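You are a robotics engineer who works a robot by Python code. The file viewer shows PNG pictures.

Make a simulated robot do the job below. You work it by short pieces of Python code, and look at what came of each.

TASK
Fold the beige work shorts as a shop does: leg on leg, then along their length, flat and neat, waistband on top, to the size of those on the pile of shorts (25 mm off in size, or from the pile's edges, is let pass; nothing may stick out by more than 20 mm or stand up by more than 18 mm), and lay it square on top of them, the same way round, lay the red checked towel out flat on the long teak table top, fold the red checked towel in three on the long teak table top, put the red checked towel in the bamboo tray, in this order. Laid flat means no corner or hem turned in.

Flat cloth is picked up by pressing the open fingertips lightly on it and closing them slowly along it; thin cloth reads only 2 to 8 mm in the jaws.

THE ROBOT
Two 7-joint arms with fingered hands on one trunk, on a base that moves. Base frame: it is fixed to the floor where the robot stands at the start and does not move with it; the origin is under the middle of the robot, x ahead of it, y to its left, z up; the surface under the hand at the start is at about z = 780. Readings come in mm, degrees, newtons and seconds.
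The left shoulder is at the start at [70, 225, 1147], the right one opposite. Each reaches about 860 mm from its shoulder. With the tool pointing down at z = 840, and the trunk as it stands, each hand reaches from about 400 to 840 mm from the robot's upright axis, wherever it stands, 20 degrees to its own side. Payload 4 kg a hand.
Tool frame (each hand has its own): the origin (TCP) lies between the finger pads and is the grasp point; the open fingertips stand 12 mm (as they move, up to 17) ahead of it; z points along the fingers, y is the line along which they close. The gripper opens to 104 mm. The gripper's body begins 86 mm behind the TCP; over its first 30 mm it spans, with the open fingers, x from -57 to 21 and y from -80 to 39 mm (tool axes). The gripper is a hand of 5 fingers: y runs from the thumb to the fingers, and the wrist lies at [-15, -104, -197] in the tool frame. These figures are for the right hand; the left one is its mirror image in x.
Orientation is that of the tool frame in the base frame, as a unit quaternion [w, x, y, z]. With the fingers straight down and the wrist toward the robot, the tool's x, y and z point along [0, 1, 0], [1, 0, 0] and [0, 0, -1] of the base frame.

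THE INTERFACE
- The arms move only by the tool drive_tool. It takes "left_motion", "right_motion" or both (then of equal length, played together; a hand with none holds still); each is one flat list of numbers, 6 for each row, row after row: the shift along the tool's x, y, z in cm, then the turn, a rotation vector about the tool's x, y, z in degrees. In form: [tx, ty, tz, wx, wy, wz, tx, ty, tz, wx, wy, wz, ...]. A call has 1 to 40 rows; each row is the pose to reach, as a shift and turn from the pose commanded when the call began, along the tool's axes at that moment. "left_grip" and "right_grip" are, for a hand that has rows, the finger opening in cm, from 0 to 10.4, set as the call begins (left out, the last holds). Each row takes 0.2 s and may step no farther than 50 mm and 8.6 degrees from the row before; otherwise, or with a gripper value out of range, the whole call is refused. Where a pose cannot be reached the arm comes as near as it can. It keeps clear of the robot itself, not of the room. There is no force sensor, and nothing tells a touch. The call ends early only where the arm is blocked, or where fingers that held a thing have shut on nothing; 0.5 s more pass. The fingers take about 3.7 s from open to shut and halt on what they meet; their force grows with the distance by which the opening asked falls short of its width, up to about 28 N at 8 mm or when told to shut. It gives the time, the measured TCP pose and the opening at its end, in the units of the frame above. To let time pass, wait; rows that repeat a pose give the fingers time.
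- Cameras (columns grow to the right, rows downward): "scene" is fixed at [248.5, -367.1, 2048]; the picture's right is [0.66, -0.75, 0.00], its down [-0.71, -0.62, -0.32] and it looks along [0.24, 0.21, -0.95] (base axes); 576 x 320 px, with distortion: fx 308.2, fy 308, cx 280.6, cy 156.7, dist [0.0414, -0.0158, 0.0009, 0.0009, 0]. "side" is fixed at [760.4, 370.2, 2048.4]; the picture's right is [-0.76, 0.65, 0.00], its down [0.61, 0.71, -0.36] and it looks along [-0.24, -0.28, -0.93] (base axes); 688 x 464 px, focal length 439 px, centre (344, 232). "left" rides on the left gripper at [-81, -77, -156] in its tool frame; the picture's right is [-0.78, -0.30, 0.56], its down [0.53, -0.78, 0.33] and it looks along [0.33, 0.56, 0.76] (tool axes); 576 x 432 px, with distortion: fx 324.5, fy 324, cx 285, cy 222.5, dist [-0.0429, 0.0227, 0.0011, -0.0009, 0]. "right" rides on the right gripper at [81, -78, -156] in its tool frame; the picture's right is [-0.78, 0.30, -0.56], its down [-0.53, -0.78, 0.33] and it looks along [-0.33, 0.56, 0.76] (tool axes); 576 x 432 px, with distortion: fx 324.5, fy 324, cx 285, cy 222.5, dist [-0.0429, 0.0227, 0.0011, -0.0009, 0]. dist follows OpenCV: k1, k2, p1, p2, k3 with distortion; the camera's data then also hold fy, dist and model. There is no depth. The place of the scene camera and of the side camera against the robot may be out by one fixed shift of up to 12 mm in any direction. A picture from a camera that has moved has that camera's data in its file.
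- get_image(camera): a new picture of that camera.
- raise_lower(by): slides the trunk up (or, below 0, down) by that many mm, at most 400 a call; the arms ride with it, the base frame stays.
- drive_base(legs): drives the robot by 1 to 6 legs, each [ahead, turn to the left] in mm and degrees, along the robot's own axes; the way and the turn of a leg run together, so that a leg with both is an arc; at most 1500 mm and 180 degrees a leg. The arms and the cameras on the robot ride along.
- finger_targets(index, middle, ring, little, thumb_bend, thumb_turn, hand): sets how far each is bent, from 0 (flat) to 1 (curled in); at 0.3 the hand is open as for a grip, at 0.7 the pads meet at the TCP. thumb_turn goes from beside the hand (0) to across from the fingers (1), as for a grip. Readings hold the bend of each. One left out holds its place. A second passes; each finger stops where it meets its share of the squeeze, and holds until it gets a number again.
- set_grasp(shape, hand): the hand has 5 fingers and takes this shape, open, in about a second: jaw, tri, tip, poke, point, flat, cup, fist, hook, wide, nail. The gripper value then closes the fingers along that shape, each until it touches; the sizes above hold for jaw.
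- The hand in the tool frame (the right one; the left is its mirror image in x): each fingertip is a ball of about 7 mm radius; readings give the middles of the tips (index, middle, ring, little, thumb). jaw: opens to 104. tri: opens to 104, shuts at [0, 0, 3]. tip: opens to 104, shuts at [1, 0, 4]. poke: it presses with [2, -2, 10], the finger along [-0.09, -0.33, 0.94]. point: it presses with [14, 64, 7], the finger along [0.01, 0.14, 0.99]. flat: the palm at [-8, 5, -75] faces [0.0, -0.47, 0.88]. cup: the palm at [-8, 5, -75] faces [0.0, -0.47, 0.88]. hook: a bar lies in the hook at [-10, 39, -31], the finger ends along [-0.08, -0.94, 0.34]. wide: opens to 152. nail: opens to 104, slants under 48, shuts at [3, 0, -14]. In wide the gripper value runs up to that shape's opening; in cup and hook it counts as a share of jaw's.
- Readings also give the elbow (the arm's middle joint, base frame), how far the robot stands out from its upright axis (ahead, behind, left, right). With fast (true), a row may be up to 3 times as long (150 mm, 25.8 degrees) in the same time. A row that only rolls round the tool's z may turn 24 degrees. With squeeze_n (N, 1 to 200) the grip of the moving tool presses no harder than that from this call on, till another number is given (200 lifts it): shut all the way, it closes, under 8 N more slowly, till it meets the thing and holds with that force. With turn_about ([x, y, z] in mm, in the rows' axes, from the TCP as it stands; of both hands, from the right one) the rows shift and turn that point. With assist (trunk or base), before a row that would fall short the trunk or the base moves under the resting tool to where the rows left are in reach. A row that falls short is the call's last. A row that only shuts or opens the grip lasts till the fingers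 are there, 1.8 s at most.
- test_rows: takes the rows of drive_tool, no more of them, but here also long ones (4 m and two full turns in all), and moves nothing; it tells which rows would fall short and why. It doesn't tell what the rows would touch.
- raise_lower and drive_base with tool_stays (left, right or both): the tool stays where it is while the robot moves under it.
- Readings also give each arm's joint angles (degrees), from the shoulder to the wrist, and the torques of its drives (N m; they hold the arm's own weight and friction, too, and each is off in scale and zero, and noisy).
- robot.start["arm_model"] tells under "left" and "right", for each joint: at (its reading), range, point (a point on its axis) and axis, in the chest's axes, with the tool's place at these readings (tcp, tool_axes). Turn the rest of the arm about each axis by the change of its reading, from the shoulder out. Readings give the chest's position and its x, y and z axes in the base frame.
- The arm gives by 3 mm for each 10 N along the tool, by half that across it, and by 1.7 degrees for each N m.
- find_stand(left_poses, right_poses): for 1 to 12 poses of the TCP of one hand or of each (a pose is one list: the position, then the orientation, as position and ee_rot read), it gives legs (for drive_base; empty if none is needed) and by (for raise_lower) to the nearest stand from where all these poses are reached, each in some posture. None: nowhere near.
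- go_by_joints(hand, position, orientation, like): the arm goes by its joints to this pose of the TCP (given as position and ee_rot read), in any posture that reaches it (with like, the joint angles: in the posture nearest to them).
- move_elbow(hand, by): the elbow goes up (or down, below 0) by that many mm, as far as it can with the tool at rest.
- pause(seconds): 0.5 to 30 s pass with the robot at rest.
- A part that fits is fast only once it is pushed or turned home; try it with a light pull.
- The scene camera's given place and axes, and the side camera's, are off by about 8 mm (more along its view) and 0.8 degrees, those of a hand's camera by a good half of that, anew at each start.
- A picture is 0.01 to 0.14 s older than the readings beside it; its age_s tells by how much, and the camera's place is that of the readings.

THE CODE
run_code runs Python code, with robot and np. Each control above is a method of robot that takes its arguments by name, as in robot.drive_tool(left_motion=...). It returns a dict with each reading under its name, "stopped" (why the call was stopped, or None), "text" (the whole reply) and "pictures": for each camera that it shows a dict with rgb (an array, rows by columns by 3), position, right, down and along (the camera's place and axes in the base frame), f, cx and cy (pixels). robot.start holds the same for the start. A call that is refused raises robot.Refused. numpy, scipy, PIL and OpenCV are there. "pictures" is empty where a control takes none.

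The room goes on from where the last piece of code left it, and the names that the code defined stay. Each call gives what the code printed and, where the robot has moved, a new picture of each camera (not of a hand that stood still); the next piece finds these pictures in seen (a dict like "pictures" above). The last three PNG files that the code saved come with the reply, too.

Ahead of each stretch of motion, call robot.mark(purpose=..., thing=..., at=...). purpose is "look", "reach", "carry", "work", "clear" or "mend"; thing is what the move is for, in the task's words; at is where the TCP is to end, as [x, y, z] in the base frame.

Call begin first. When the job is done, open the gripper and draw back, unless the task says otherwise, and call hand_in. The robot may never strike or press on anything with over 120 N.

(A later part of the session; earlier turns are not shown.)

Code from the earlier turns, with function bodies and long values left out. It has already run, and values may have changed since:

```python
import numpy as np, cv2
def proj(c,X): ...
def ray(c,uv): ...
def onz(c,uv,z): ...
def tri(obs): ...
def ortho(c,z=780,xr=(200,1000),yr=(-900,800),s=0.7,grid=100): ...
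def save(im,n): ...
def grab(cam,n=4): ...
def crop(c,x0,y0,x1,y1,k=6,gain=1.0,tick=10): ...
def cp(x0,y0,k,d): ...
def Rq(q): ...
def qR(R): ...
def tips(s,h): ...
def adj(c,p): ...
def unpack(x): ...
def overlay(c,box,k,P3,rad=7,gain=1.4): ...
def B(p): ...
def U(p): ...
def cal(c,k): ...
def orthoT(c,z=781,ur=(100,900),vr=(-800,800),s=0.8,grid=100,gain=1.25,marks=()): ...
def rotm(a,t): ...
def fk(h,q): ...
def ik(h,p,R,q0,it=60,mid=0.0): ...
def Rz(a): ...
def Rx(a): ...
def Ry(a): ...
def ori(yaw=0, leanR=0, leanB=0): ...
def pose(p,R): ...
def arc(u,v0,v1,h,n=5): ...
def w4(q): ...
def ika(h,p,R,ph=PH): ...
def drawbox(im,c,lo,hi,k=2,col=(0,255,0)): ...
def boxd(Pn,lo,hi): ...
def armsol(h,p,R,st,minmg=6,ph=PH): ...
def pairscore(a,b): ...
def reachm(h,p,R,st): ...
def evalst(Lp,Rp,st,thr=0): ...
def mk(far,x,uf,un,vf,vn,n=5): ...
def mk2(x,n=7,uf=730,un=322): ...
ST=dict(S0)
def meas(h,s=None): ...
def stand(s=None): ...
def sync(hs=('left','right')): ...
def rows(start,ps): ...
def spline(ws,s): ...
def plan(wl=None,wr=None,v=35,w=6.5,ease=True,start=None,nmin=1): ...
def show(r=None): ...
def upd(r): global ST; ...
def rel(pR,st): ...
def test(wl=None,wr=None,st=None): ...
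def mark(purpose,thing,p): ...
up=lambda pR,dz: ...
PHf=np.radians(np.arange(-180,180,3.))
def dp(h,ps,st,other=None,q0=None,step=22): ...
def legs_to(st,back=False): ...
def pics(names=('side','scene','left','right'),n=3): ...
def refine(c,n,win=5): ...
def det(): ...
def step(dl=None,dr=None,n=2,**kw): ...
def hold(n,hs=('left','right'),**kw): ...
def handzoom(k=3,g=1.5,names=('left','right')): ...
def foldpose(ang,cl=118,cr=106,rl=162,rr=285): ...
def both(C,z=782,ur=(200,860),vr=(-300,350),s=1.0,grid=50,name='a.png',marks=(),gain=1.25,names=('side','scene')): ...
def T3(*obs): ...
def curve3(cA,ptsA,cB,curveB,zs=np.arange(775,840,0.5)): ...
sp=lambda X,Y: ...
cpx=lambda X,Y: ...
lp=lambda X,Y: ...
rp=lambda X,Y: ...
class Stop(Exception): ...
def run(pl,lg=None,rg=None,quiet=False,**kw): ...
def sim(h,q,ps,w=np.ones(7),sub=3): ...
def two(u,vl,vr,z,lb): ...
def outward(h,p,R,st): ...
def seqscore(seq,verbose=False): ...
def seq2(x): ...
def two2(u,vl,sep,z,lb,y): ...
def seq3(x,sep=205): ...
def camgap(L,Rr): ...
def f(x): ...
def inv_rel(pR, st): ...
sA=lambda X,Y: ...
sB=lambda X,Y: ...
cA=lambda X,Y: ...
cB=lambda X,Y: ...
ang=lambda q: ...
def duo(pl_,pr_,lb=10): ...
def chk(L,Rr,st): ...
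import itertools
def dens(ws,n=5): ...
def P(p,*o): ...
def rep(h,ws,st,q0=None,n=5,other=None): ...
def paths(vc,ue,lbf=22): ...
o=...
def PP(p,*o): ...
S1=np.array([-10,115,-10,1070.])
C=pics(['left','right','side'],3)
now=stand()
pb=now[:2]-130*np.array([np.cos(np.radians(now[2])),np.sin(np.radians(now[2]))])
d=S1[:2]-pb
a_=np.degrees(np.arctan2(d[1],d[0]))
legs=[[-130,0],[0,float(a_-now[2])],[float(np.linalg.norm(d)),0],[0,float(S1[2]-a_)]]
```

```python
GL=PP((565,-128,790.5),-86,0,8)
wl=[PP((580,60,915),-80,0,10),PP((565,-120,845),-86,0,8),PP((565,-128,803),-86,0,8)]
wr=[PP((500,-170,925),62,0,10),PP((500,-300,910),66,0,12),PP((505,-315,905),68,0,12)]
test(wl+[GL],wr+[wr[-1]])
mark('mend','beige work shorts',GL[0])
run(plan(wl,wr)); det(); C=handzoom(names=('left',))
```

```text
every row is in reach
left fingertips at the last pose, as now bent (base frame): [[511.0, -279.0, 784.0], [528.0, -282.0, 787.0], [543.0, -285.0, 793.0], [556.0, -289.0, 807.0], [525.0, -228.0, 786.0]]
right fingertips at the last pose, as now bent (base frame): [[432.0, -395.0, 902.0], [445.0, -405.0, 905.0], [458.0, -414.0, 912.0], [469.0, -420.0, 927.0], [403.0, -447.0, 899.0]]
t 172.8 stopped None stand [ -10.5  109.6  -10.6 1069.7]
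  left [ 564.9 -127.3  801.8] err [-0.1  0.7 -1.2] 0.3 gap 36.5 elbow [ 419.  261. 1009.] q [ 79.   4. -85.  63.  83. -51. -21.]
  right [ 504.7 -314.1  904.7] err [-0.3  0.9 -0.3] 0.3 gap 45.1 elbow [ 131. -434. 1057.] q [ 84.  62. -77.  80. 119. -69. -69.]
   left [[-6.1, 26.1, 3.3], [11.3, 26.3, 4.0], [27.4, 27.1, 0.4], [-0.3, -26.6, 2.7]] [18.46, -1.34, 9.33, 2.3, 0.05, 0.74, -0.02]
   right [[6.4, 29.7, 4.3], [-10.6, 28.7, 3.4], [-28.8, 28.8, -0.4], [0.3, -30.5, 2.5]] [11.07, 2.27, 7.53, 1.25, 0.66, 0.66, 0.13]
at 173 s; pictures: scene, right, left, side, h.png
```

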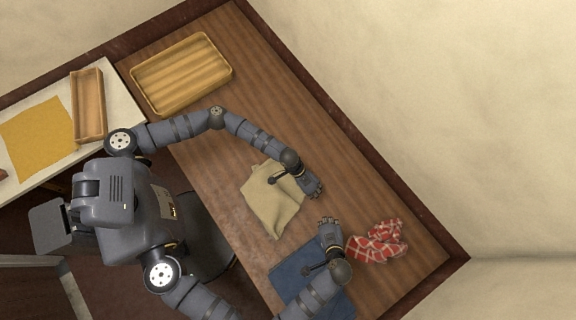

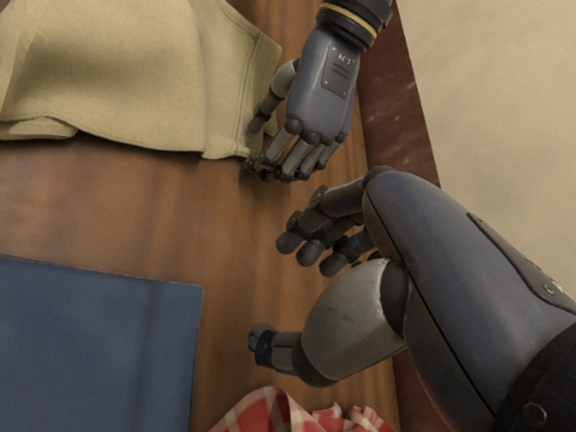

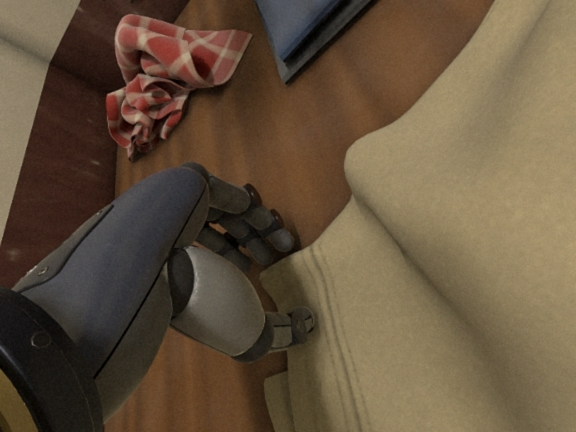

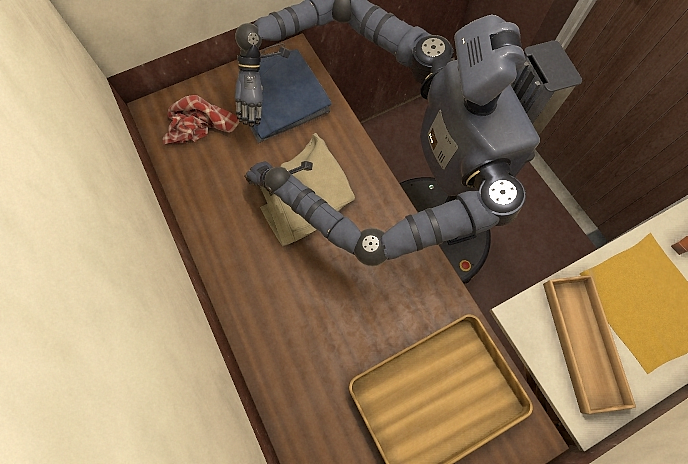

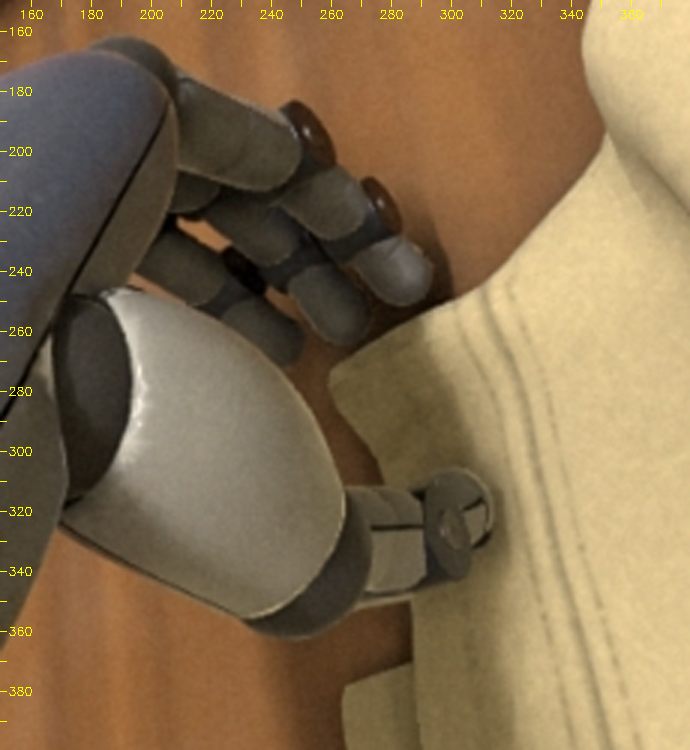

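```python
run(plan([PP((565,-128,791.3),-86,0,8)],v=8),quiet=True)
hold(1,('left',),lg=0); det()
run(plan([PP((565,-122,815),-86,0,8)],v=15)); det(); C=handzoom(names=('left',))
```

```text
t 176.3 stopped None stand [ -11.   109.9  -10.6 1069.7]
  left [ 565.1 -127.6  794. ] err [0.1 0.4 2.7] 0.3 gap 0.0 elbow [ 418.  260. 1004.] q [ 78.   4. -85.  63.  83. -50. -21.]
  right [ 504.5 -314.1  905. ] err [-0.5  0.9 -0. ] 0.2 gap 45.1 elbow [ 132. -434. 1057.] q [ 84.  62. -77.  80. 119. -69. -69.]
   left [[-6.8, 3.9, 3.7], [5.9, 3.1, 3.7], [27.3, -1.0, 1.2], [0.8, -11.9, 2.6]] [14.9, -2.04, 6.97, 1.85, 0.21, 0.14, 0.02]
   right [[6.4, 29.7, 4.3], [-10.6, 28.7, 3.4], [-28.8, 28.8, -0.4], [0.3, -30.5, 2.5]] [11.04, 2.2, 7.68, 0.85, 0.73, 0.54, 0.07]
t 177.1 stopped None stand [ -10.6  109.7  -10.6 1069.7]
  left [ 564.9 -120.7  814.2] err [-0.1  1.3 -0.8] 0.3 gap 0.0 elbow [ 421.  269. 1013.] q [ 80.   5. -84.  65.  83. -52. -20.]
  right [ 504.8 -314.3  904.9] err [-0.2  0.7 -0.1] 0.2 gap 45.1 elbow [ 132. -434. 1057.] q [ 84.  62. -77.  80. 119. -69. -69.]
   left [[-6.2, 2.2, 4.3], [7.3, 2.4, 5.6], [27.3, -1.0, 1.2], [0.9, -10.9, 3.3]] [18.34, -1.19, 9.2, 1.61, 0.02, 0.59, -0.02]
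   right [[6.4, 29.7, 4.3], [-10.6, 28.7, 3.4], [-28.8, 28.8, -0.4], [0.3, -30.5, 2.5]] [11.13, 1.99, 7.75, 1.19, 0.71, 0.64, 0.05]
at 177 s; pictures: scene, left, side, h.png
```

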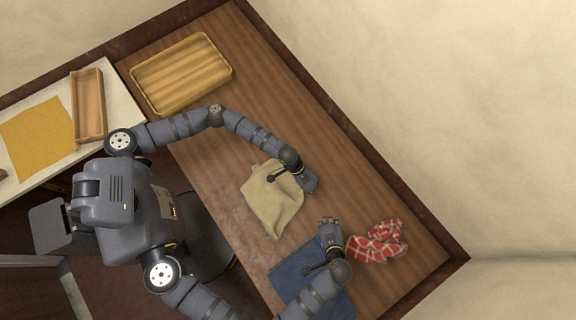

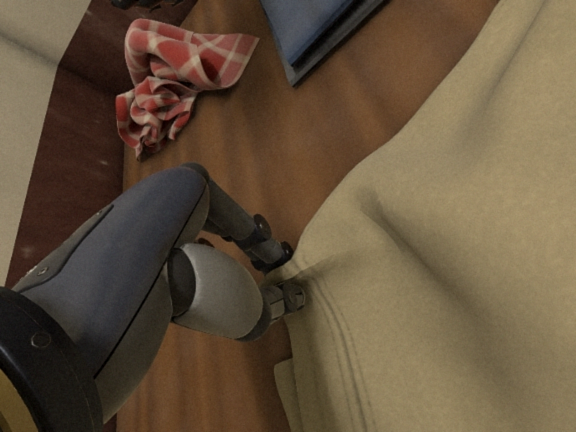

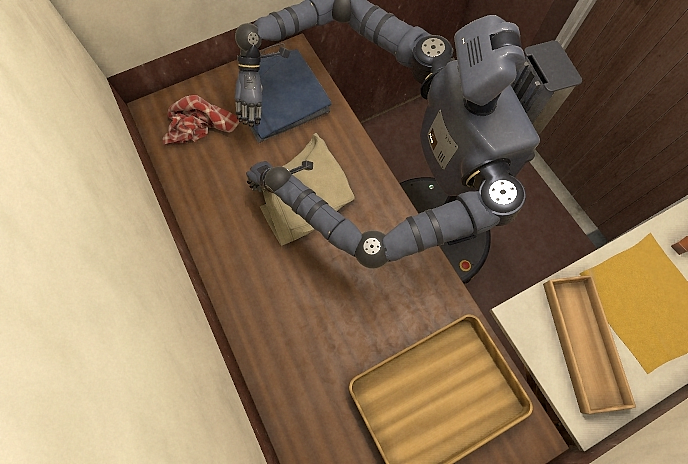

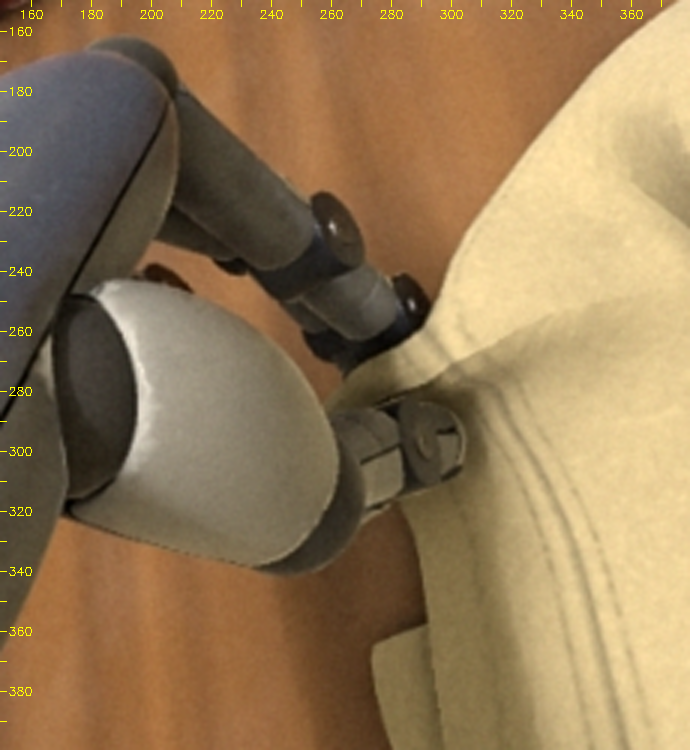

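```python
wl=[PP((568,-30,920),-86,0,10),PP((572,100,950),-86,-3,10),PP((575,238,895),-86,-8,10)]
wr=[PP((520,-295,900),68,0,12),PP((560,-200,880),70,0,10),PP((592,-75,850),72,0,8)]
mark('mend','beige work shorts',wl[-1][0])
run(plan(wl,wr)); det()
C=pics(n=3); save(np.hstack([orthoT(C[k],z=783,ur=(450,700),vr=(-200,130),s=2,grid=50) for k in ('right','side','scene')]),'a.png')
```

```text
t 180.7 stopped None stand [ -10.4  109.9  -10.6 1069.6]
  left [575.2 239.  893.8] err [ 0.2  1.  -1.2] 0.3 gap 0.0 elbow [ 313.  567. 1029.] q [ 74.  62. -68.  98. 110. -60. -50.]
  right [592.5 -74.2 849.3] err [ 0.5  0.8 -0.7] 0.2 gap 45.1 elbow [ 275. -330. 1044.] q [ 85.  31. -86.  75. 108. -56. -49.]
   left [[-6.2, 2.2, 4.3], [7.3, 2.4, 5.6], [27.3, -1.0, 1.2], [0.9, -10.9, 3.3]] [13.3, 1.99, 9.92, 1.52, 0.24, 0.67, -0.02]
   right [[6.4, 29.7, 4.3], [-10.6, 28.7, 3.4], [-28.8, 28.8, -0.4], [0.3, -30.5, 2.5]] [14.28, 1.28, 7.73, 1.47, 0.45, 0.81, 0.02]
at 181 s; pictures: scene, right, left, side, a.png
```

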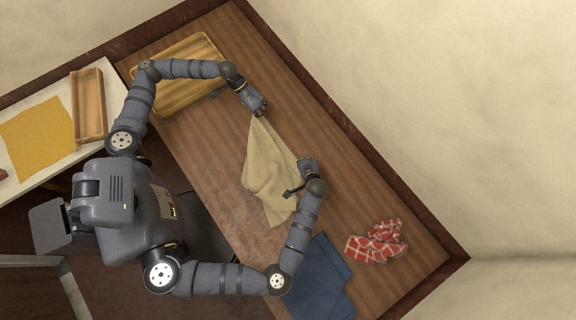

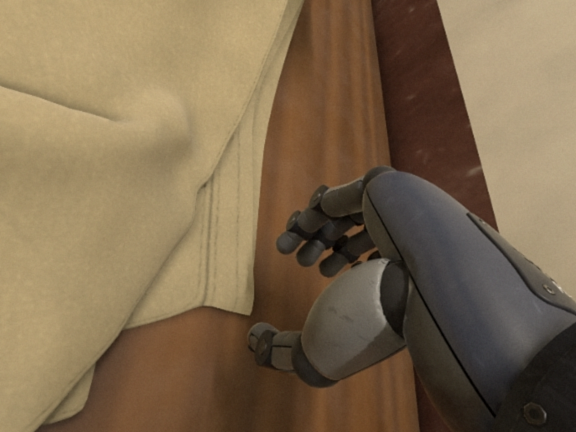

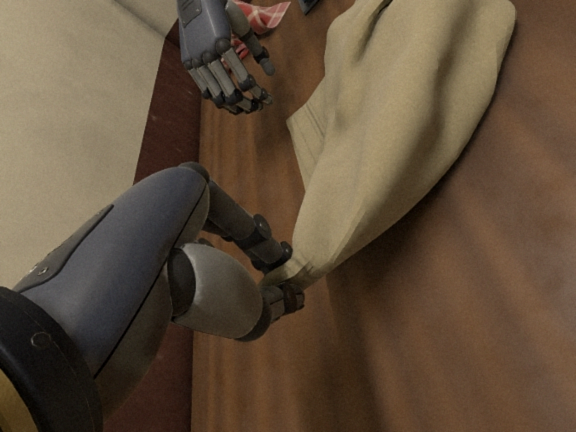

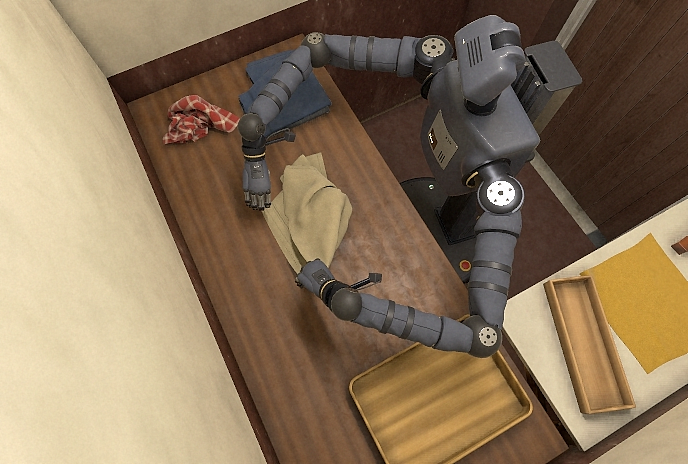

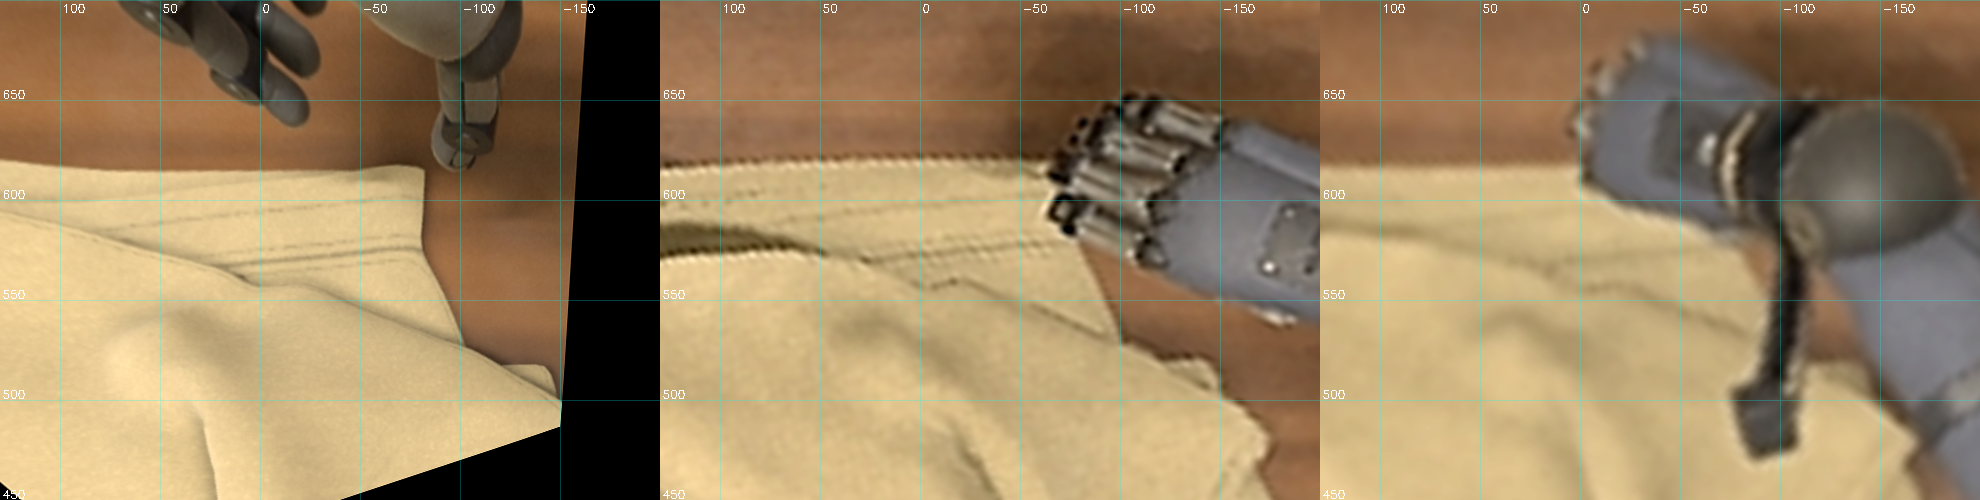

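```python
mark('mend','beige work shorts',(591,-65,791))
run(plan(None,[PP((591,-66,815),84,3,6),PP((591,-66,799),85,3,6)],v=25),quiet=True)
run(plan(None,[PP((591,-66,790.6),85,3,6)],v=8),quiet=True)
hold(1,('right',),rg=0); det()
run(plan(None,[PP((588,-68,820),85,3,6)],v=15)); det(); C=handzoom(names=('right',))
```

```text
t 186.8 stopped None stand [ -10.9  110.1  -10.6 1069.6]
  left [574.7 239.  894.2] err [-0.3  1.  -0.8] 0.3 gap 0.0 elbow [ 313.  567. 1029.] q [ 74.  62. -68.  98. 110. -60. -50.]
  right [591.4 -64.3 794.2] err [0.4 1.7 3.6] 0.2 gap 0.0 elbow [ 291. -299. 1005.] q [ 77.  25. -82.  62. 114. -64. -70.]
   left [[-6.2, 2.2, 4.3], [7.3, 2.4, 5.6], [27.3, -1.0, 1.2], [0.9, -10.9, 3.3]] [13.27, 2.23, 10.1, 0.83, 0.36, 0.64, -0.05]
   right [[11.3, 7.9, 3.4], [-12.5, 5.7, 4.2], [-28.0, 1.7, 0.6], [0.7, -5.3, 2.0]] [12.49, 1.46, 4.47, 1.3, -0.12, 0.28, -0.06]
t 188.1 stopped None stand [ -10.2  109.9  -10.5 1070.9]
  left [575.2 238.8 893.8] err [ 0.2  0.8 -1.2] 0.4 gap 0.0 elbow [ 313.  567. 1030.] q [ 74.  62. -68.  98. 110. -60. -50.]
  right [587.9 -67.6 819.1] err [-0.1  0.4 -0.9] 0.3 gap 0.0 elbow [ 288. -307. 1020.] q [ 80.  26. -82.  65. 114. -65. -68.]
   left [[-6.2, 2.2, 4.3], [7.3, 2.4, 5.6], [27.3, -1.0, 1.2], [0.9, -10.9, 3.3]] [13.42, 3.03, 9.71, 0.72, 0.3, 0.56, 0.02]
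   right [[5.9, 10.2, 4.0], [-12.8, 4.5, 3.4], [-27.7, 1.5, -0.4], [0.0, -3.0, 1.8]] [15.14, 0.49, 7.2, 0.92, 0.65, 0.4, -0.02]
at 189 s; pictures: scene, right, side, h.png
```

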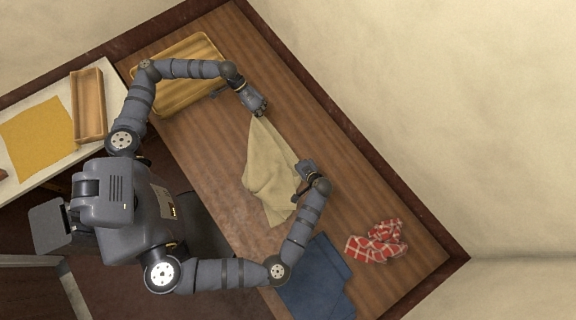

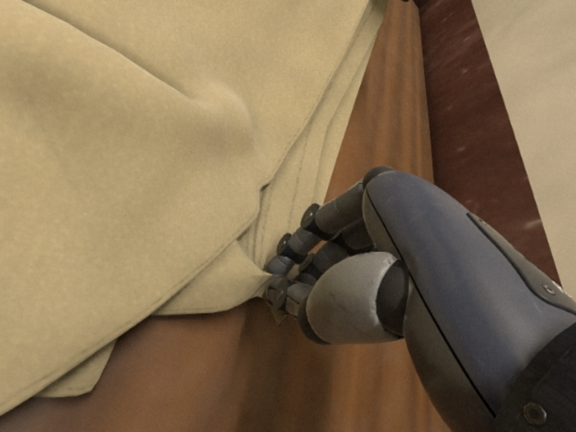

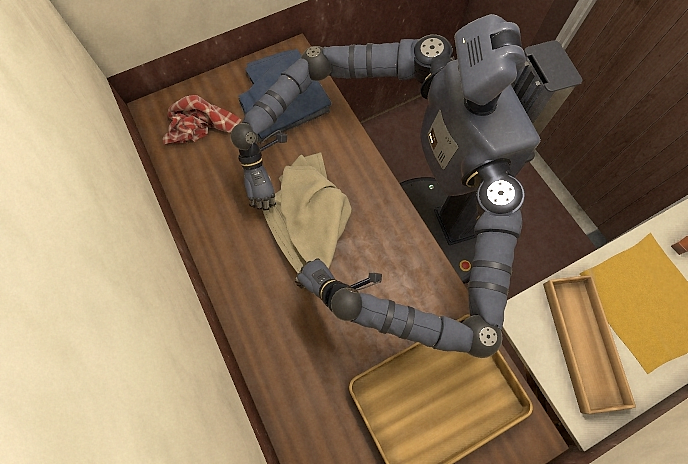

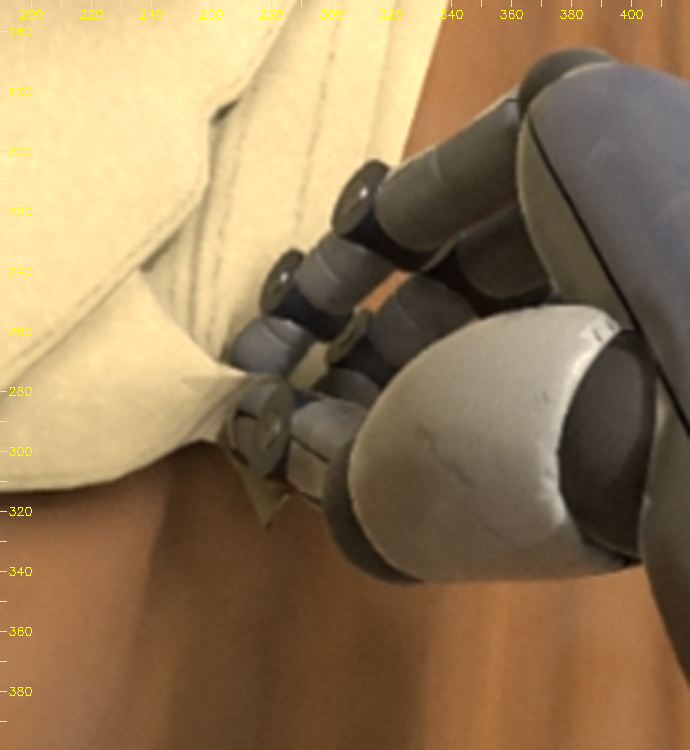

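```python
vc=65; hs=170
wl=[PP((550,vc+hs,960),-86,-12,8),PP((440,vc+hs,1140),-84,-28,3),PP((320,vc+hs,1275),-83,-40,0),PP((225,vc+hs,1295),-82,-42,0)]
wr=[PP((555,vc-hs+8,945),85,12,6),PP((440,vc-hs,1140),84,28,3),PP((320,vc-hs,1275),83,40,0),PP((225,vc-hs,1295),82,42,0)]
pl=plan(wl,wr,v=32); test(pl['left'],pl['right'])
mark('mend','beige work shorts',wl[-1][0])
run(pl); det()
```

```text
every row is in reach
left fingertips at the last pose, as now bent (base frame): [[267.0, 173.0, 1294.0], [279.0, 171.0, 1292.0], [301.0, 173.0, 1291.0], [317.0, 178.0, 1300.0], [274.0, 183.0, 1284.0]]
right fingertips at the last pose, as now bent (base frame): [[193.0, -141.0, 1298.0], [208.0, -151.0, 1293.0], [221.0, -161.0, 1292.0], [233.0, -172.0, 1301.0], [194.0, -154.0, 1291.0]]
t 193.5 stopped None stand [ -10.3  109.8  -10.6 1069.9]
  left [ 225.2  235.4 1293.9] err [ 0.2  0.4 -1.1] 0.2 gap 0.0 elbow [ 222.  623. 1114.] q [113.  79. -36. 121. 150. -64.  10.]
  right [ 224.9 -103.5 1293.7] err [-0.1  1.5 -1.3] 0.2 gap 0.0 elbow [ 155. -424. 1088.] q [ 90.  56. -21. 107. 149. -76.  -4.]
   left [[-6.2, 2.2, 4.3], [7.3, 2.4, 5.6], [27.3, -1.0, 1.2], [0.9, -10.9, 3.3]] [3.8, -3.86, 4.54, -4.55, -0.04, 1.28, -0.06]
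   right [[1.8, 11.8, 4.1], [-13.2, 5.8, 4.7], [-27.7, 1.5, -0.4], [-0.8, -1.5, 2.8]] [7.98, -0.88, 3.42, -3.38, 0.37, 1.54, 0.06]
at 194 s; pictures: scene, right, left, side
```

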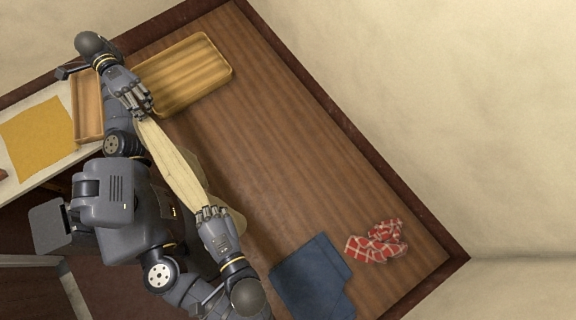

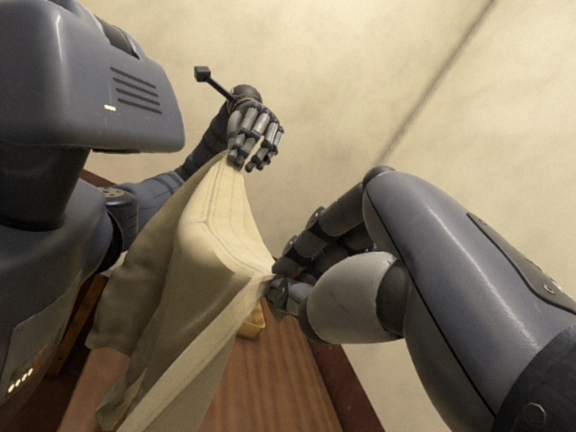

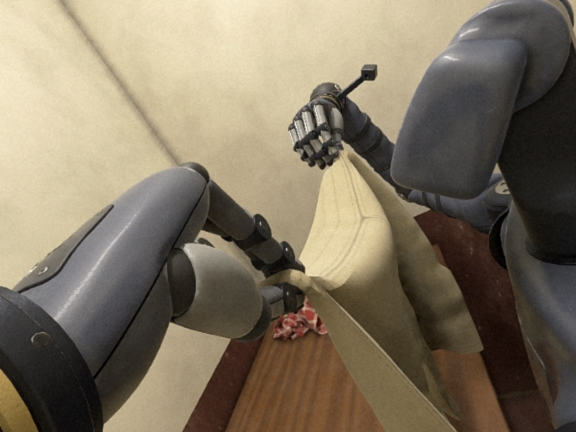

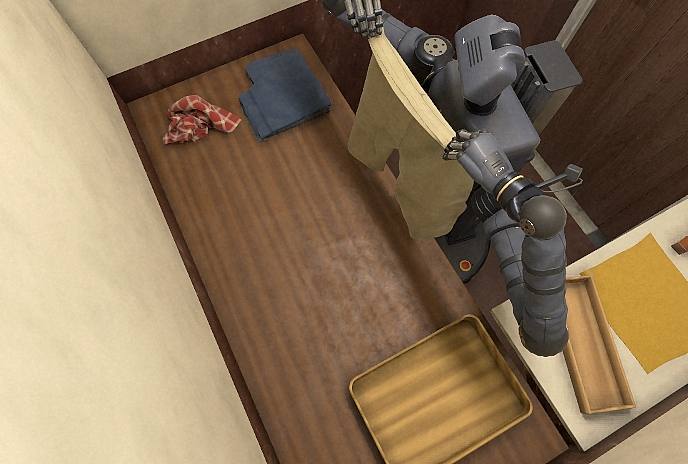

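```python
C=pics(n=3)
save(np.hstack([crop(C['side'],320,0,520,260,4,1.3),np.vstack([crop(C['scene'],100,80,280,270,4,1.2),np.zeros((280,720,3),np.uint8)])]),'a.png')
save(np.hstack([crop(C['left'],260,120,520,432,3,1.4),crop(C['right'],60,120,320,432,3,1.4)]),'h.png')
```

```text
at 204 s; pictures: a.png, h.png
```

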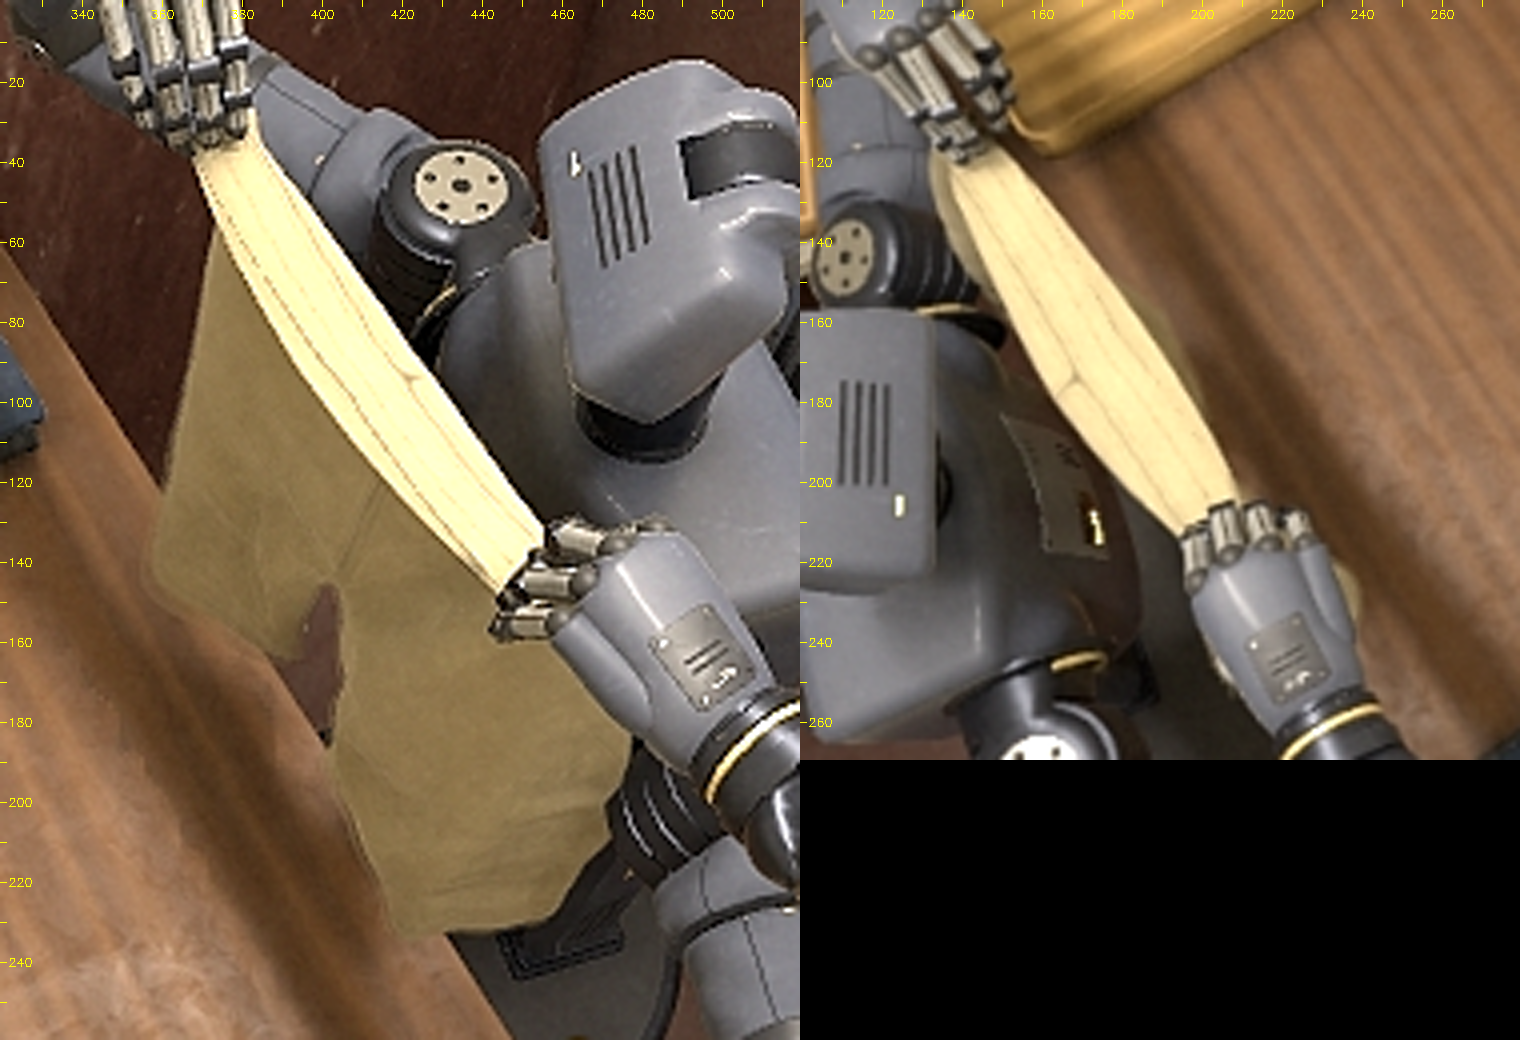

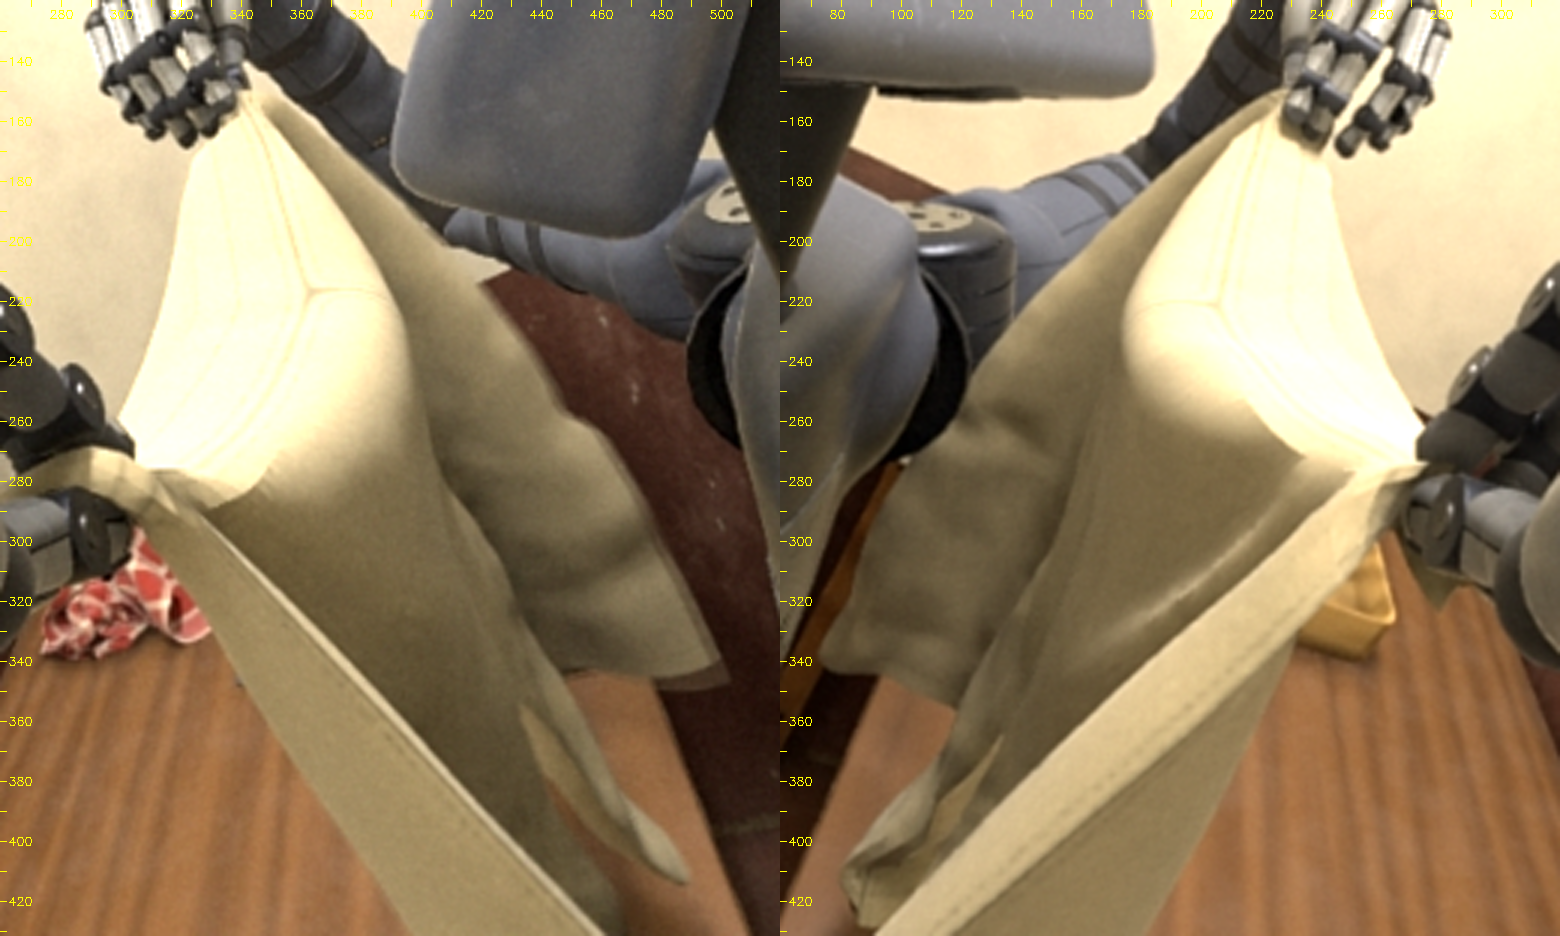

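```python
T3((C['right'],(73,341)),(C['side'],(455,228)))
T3((C['right'],(73,341)),(C['side'],(472,203)))
T3((C['left'],(501,348)),(C['scene'],(209,250)))
T3((C['left'],(487,413)),(C['side'],(400,164)))
T3((C['left'],(363,217)),(C['right'],(205,221)))
T3((C['left'],(433,355)),(C['right'],(133,364)))
T3((C['left'],(487,413)),(C['right'],(86,428)))
T3((C['left'],(487,413)),(C['right'],(81,411)))
```

```text
[141.3 278.5 835.1] [4.1, 4.1]
[113.5 240.8 895.1] [35.0, 35.0]
[ 133.  -103.3  851.3] [9.9, 9.9]
[194.3  42.7 893. ] [0.5, 0.5]
[ 201.7   66.9 1244.2] [0.8, 0.8]
[ 212.9   63.2 1037.3] [0.6, 0.6]
[196.3  60.4 918.5] [5.5, 5.5]
[188.2  71.6 932.6] [0.8, 0.8]
at 204 s; pictures: none, as the robot has not moved
```

```python
vc=72; hs=171
def LR(u,z,lo,lb,yaw=85,vc_=None,hs_=None):
    c=vc if vc_ is None else vc_; w=hs if hs_ is None else hs_
    return PP((u,c+w,z),-yaw,-lo,lb),PP((u,c-w,z),yaw,lo,lb)
ws=[LR(232,1245,42,0,82,67),LR(310,1175,36,2,83,69),LR(500,990,25,10,85),LR(660,838,18,18,86),LR(702,802,16,20,86)]
pl=plan([w[0] for w in ws],[w[1] for w in ws],v=28); test(pl['left'],pl['right'])
mark('mend','beige work shorts',ws[-1][0][0])
run(pl); det()
C=pics(n=3); both(C,z=783,ur=(170,800),vr=(-320,480),s=1.1)
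```

```text
right hand would fall short: row 27 (row 27: the arm is stretched; short by 10.0 mm and 1.0 degrees; the last pose is in reach with the trunk moved by -50.0 mm; with assist the robot looks for a place from which the rows are in reach)
left fingertips at the last pose, as now bent (base frame): [[734.0, 72.0, 796.0], [747.0, 71.0, 799.0], [766.0, 74.0, 809.0], [776.0, 75.0, 825.0], [742.0, 85.0, 795.0]]
right fingertips at the last pose, as now bent (base frame): [[664.0, -245.0, 801.0], [675.0, -257.0, 803.0], [685.0, -267.0, 810.0], [693.0, -272.0, 826.0], [662.0, -259.0, 799.0]]
t 209.5 stopped None stand [ -10.3  110.1  -10.6 1070.3]
  left [702.3 243.8 800.4] err [ 0.3  0.8 -1.6] 0.2 gap 0.0 elbow [354. 511. 984.] q [ 67.  49. -71.  65. 125. -48. -86.]
  right [693.4 -97.  807.5] err [-8.6  2.   5.5] 0.8 gap 0.0 elbow [ 334. -192. 1009.] q [  77.    4.  -41.    9.   99.  -76. -110.]
   left [[-6.2, 2.2, 4.3], [5.5, 2.9, 5.5], [27.3, -1.0, 1.2], [0.9, -10.9, 3.3]] [16.63, 4.16, 9.64, 1.6, 0.38, 0.7, -0.05]
   right [[1.8, 11.8, 4.1], [-13.4, 4.2, 5.2], [-27.7, 1.5, -0.4], [-0.8, -1.5, 2.8]] [16.74, 1.37, 1.99, 7.27, 0.98, 0.15, 0.05]
at 209 s; pictures: scene, right, left, side, a.png
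```

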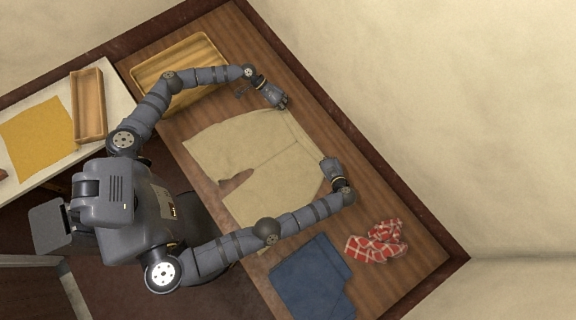

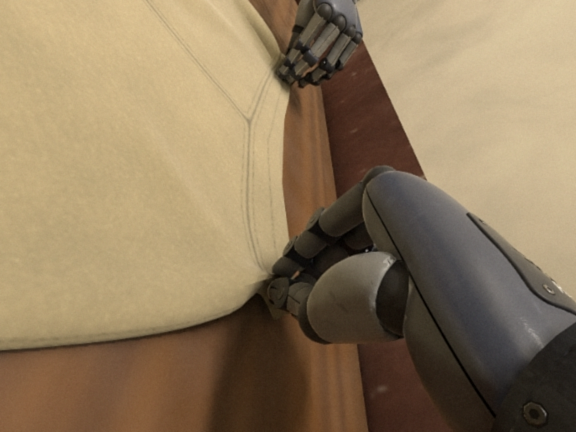

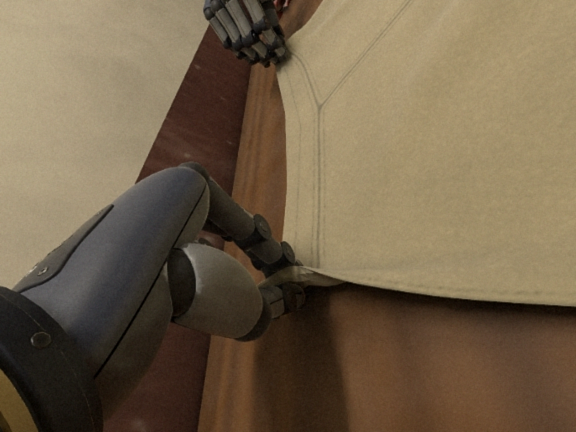

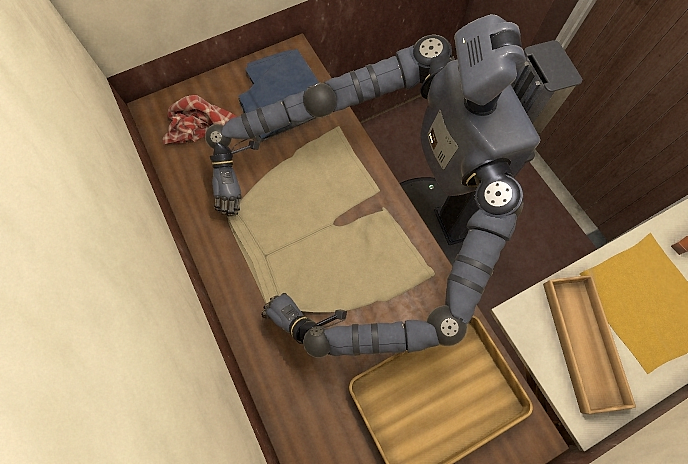

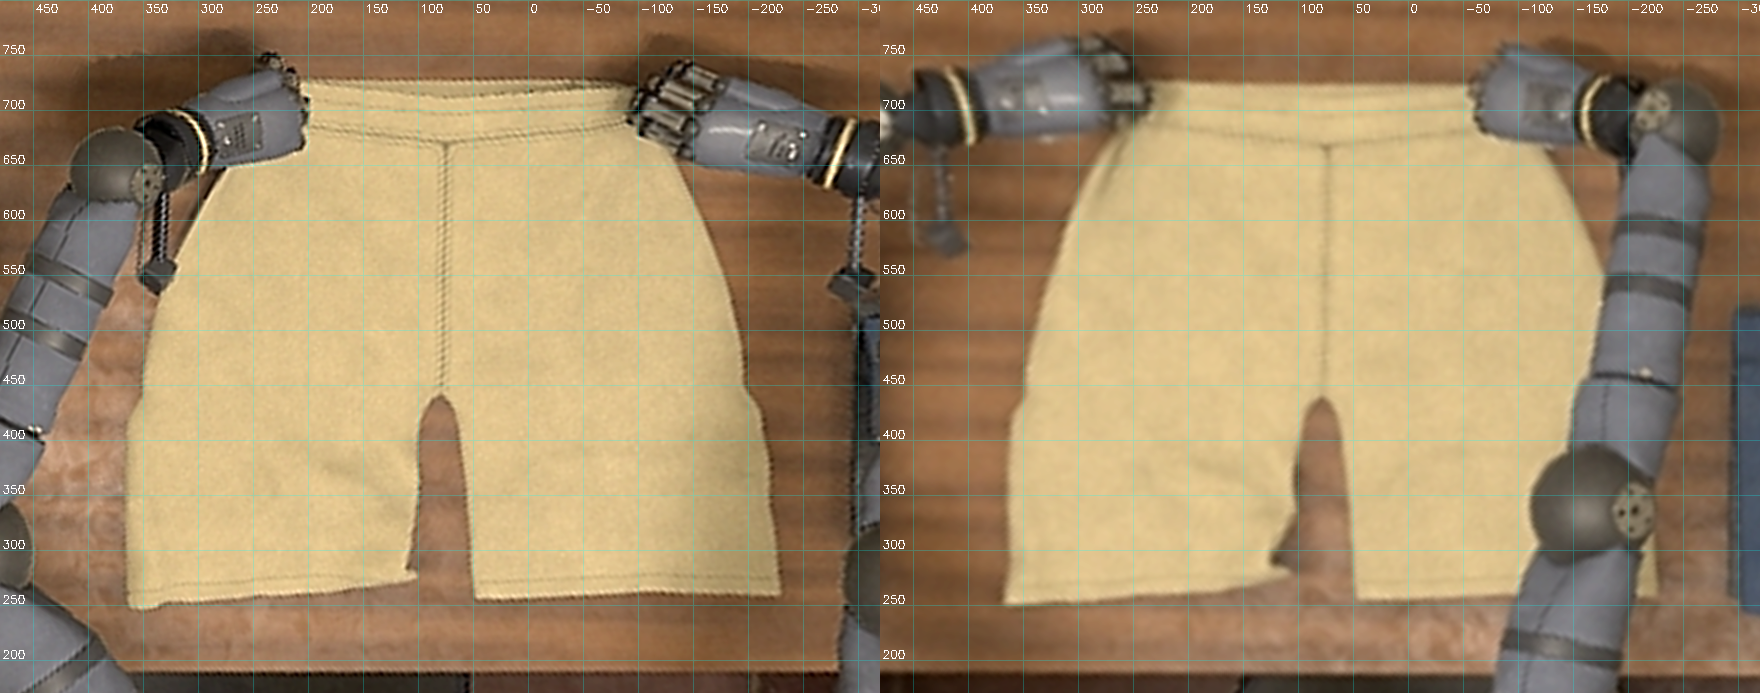

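```python
sync(('right',))
mark('clear','beige work shorts',(640,-150,870))
run(plan(None,[PP((688,-100,805),84,10,22)],v=15),rg=26,quiet=True)
hold(2,('right',),quiet=True)
C=handzoom(names=('right',)); det(); show()
```

```text
left [[-6.2, 2.2, 4.3], [5.5, 2.9, 5.5], [27.3, -1.0, 1.2], [0.9, -10.9, 3.3]] [16.52, 3.55, 9.8, 1.83, 0.55, 0.53, -0.08]
   right [[5.7, 19.9, 4.0], [-11.0, 20.2, 4.4], [-27.6, 21.2, 0.8], [0.0, -21.3, 3.2]] [16.24, -0.01, 4.04, 6.07, 0.98, 0.43, 0.07]
t 210.8 stopped None stand [ -10.4  110.   -10.6 1070. ]
  left [702.2 244.  800.8] err [ 0.2  1.  -1.2] 0.2 gap 0.0 elbow [354. 511. 984.] q [ 67.  49. -71.  66. 125. -48. -86.]
  right [ 688.6 -100.3  804.7] err [ 0.6 -0.3 -0.3] 0.2 gap 27.3 elbow [ 307. -243.  965.] q [ 69.  14. -49.  37.  98. -68. -94.]
at 211 s; pictures: scene, right, side, h.png
```

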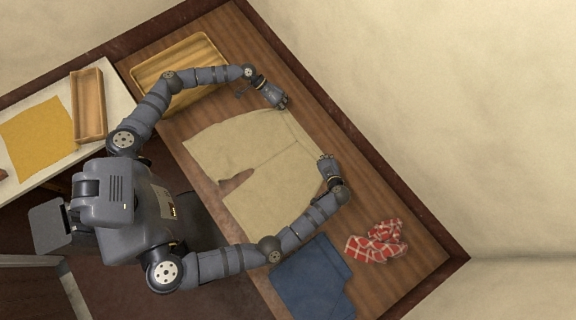

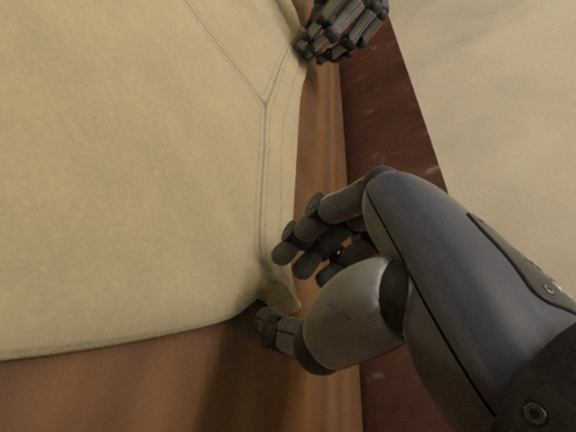

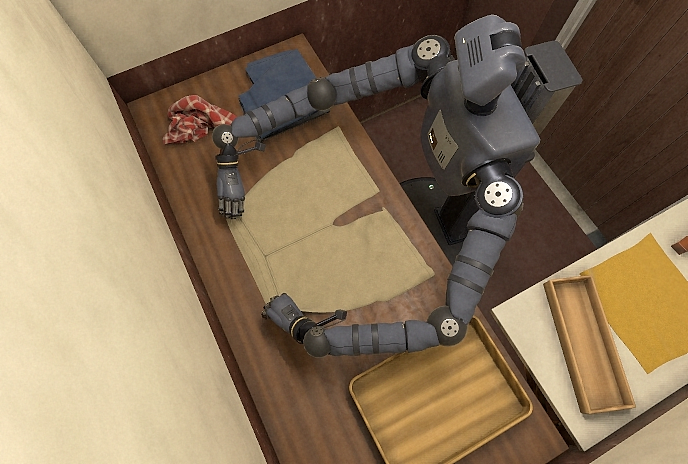

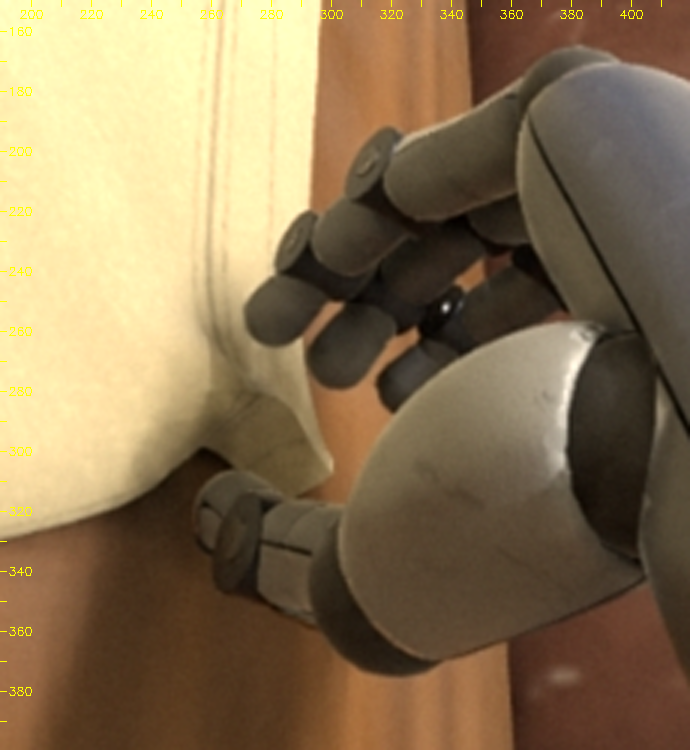

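```python
wr=[PP((688,-104,797.5),84,0,20),PP((684,-150,797.5),84,0,20)]
test(None,wr); run(plan(None,wr,v=16),quiet=True)
mark('reach','beige work shorts',(345,110,870))
wr=[PP((630,-140,860),85,3,14),PP((470,-10,890),88,6,2),PP((345,110,870),90,6,-6)]
pl=plan(None,wr); test(None,pl['right']); run(pl,rg=40)
C=pics(n=3); both(C,z=783,ur=(170,800),vr=(-320,480),s=1.1)
```

```text
every row is in reach
right fingertips at the last pose, as now bent (base frame): [[633.0, -283.0, 792.0], [648.0, -289.0, 798.0], [663.0, -293.0, 807.0], [672.0, -295.0, 824.0], [625.0, -324.0, 794.0]]
every row is in reach
right fingertips at the last pose, as now bent (base frame): [[361.0, 49.0, 870.0], [377.0, 46.0, 868.0], [394.0, 42.0, 869.0], [410.0, 39.0, 881.0], [357.0, 8.0, 866.0]]
t 215.8 stopped None stand [ -10.6  109.9  -10.6 1069.9]
  left [702.1 243.9 801. ] err [ 0.1  0.9 -1. ] 0.2 gap 0.0 elbow [354. 511. 984.] q [ 67.  49. -71.  66. 125. -48. -86.]
  right [346.2 111.3 871.9] err [1.2 1.3 1.9] 0.4 gap 39.1 elbow [ 276. -280.  934.] q [ 63.  22. -63. 114.  89. -74. -14.]
at 216 s; pictures: scene, right, side, a.png
```

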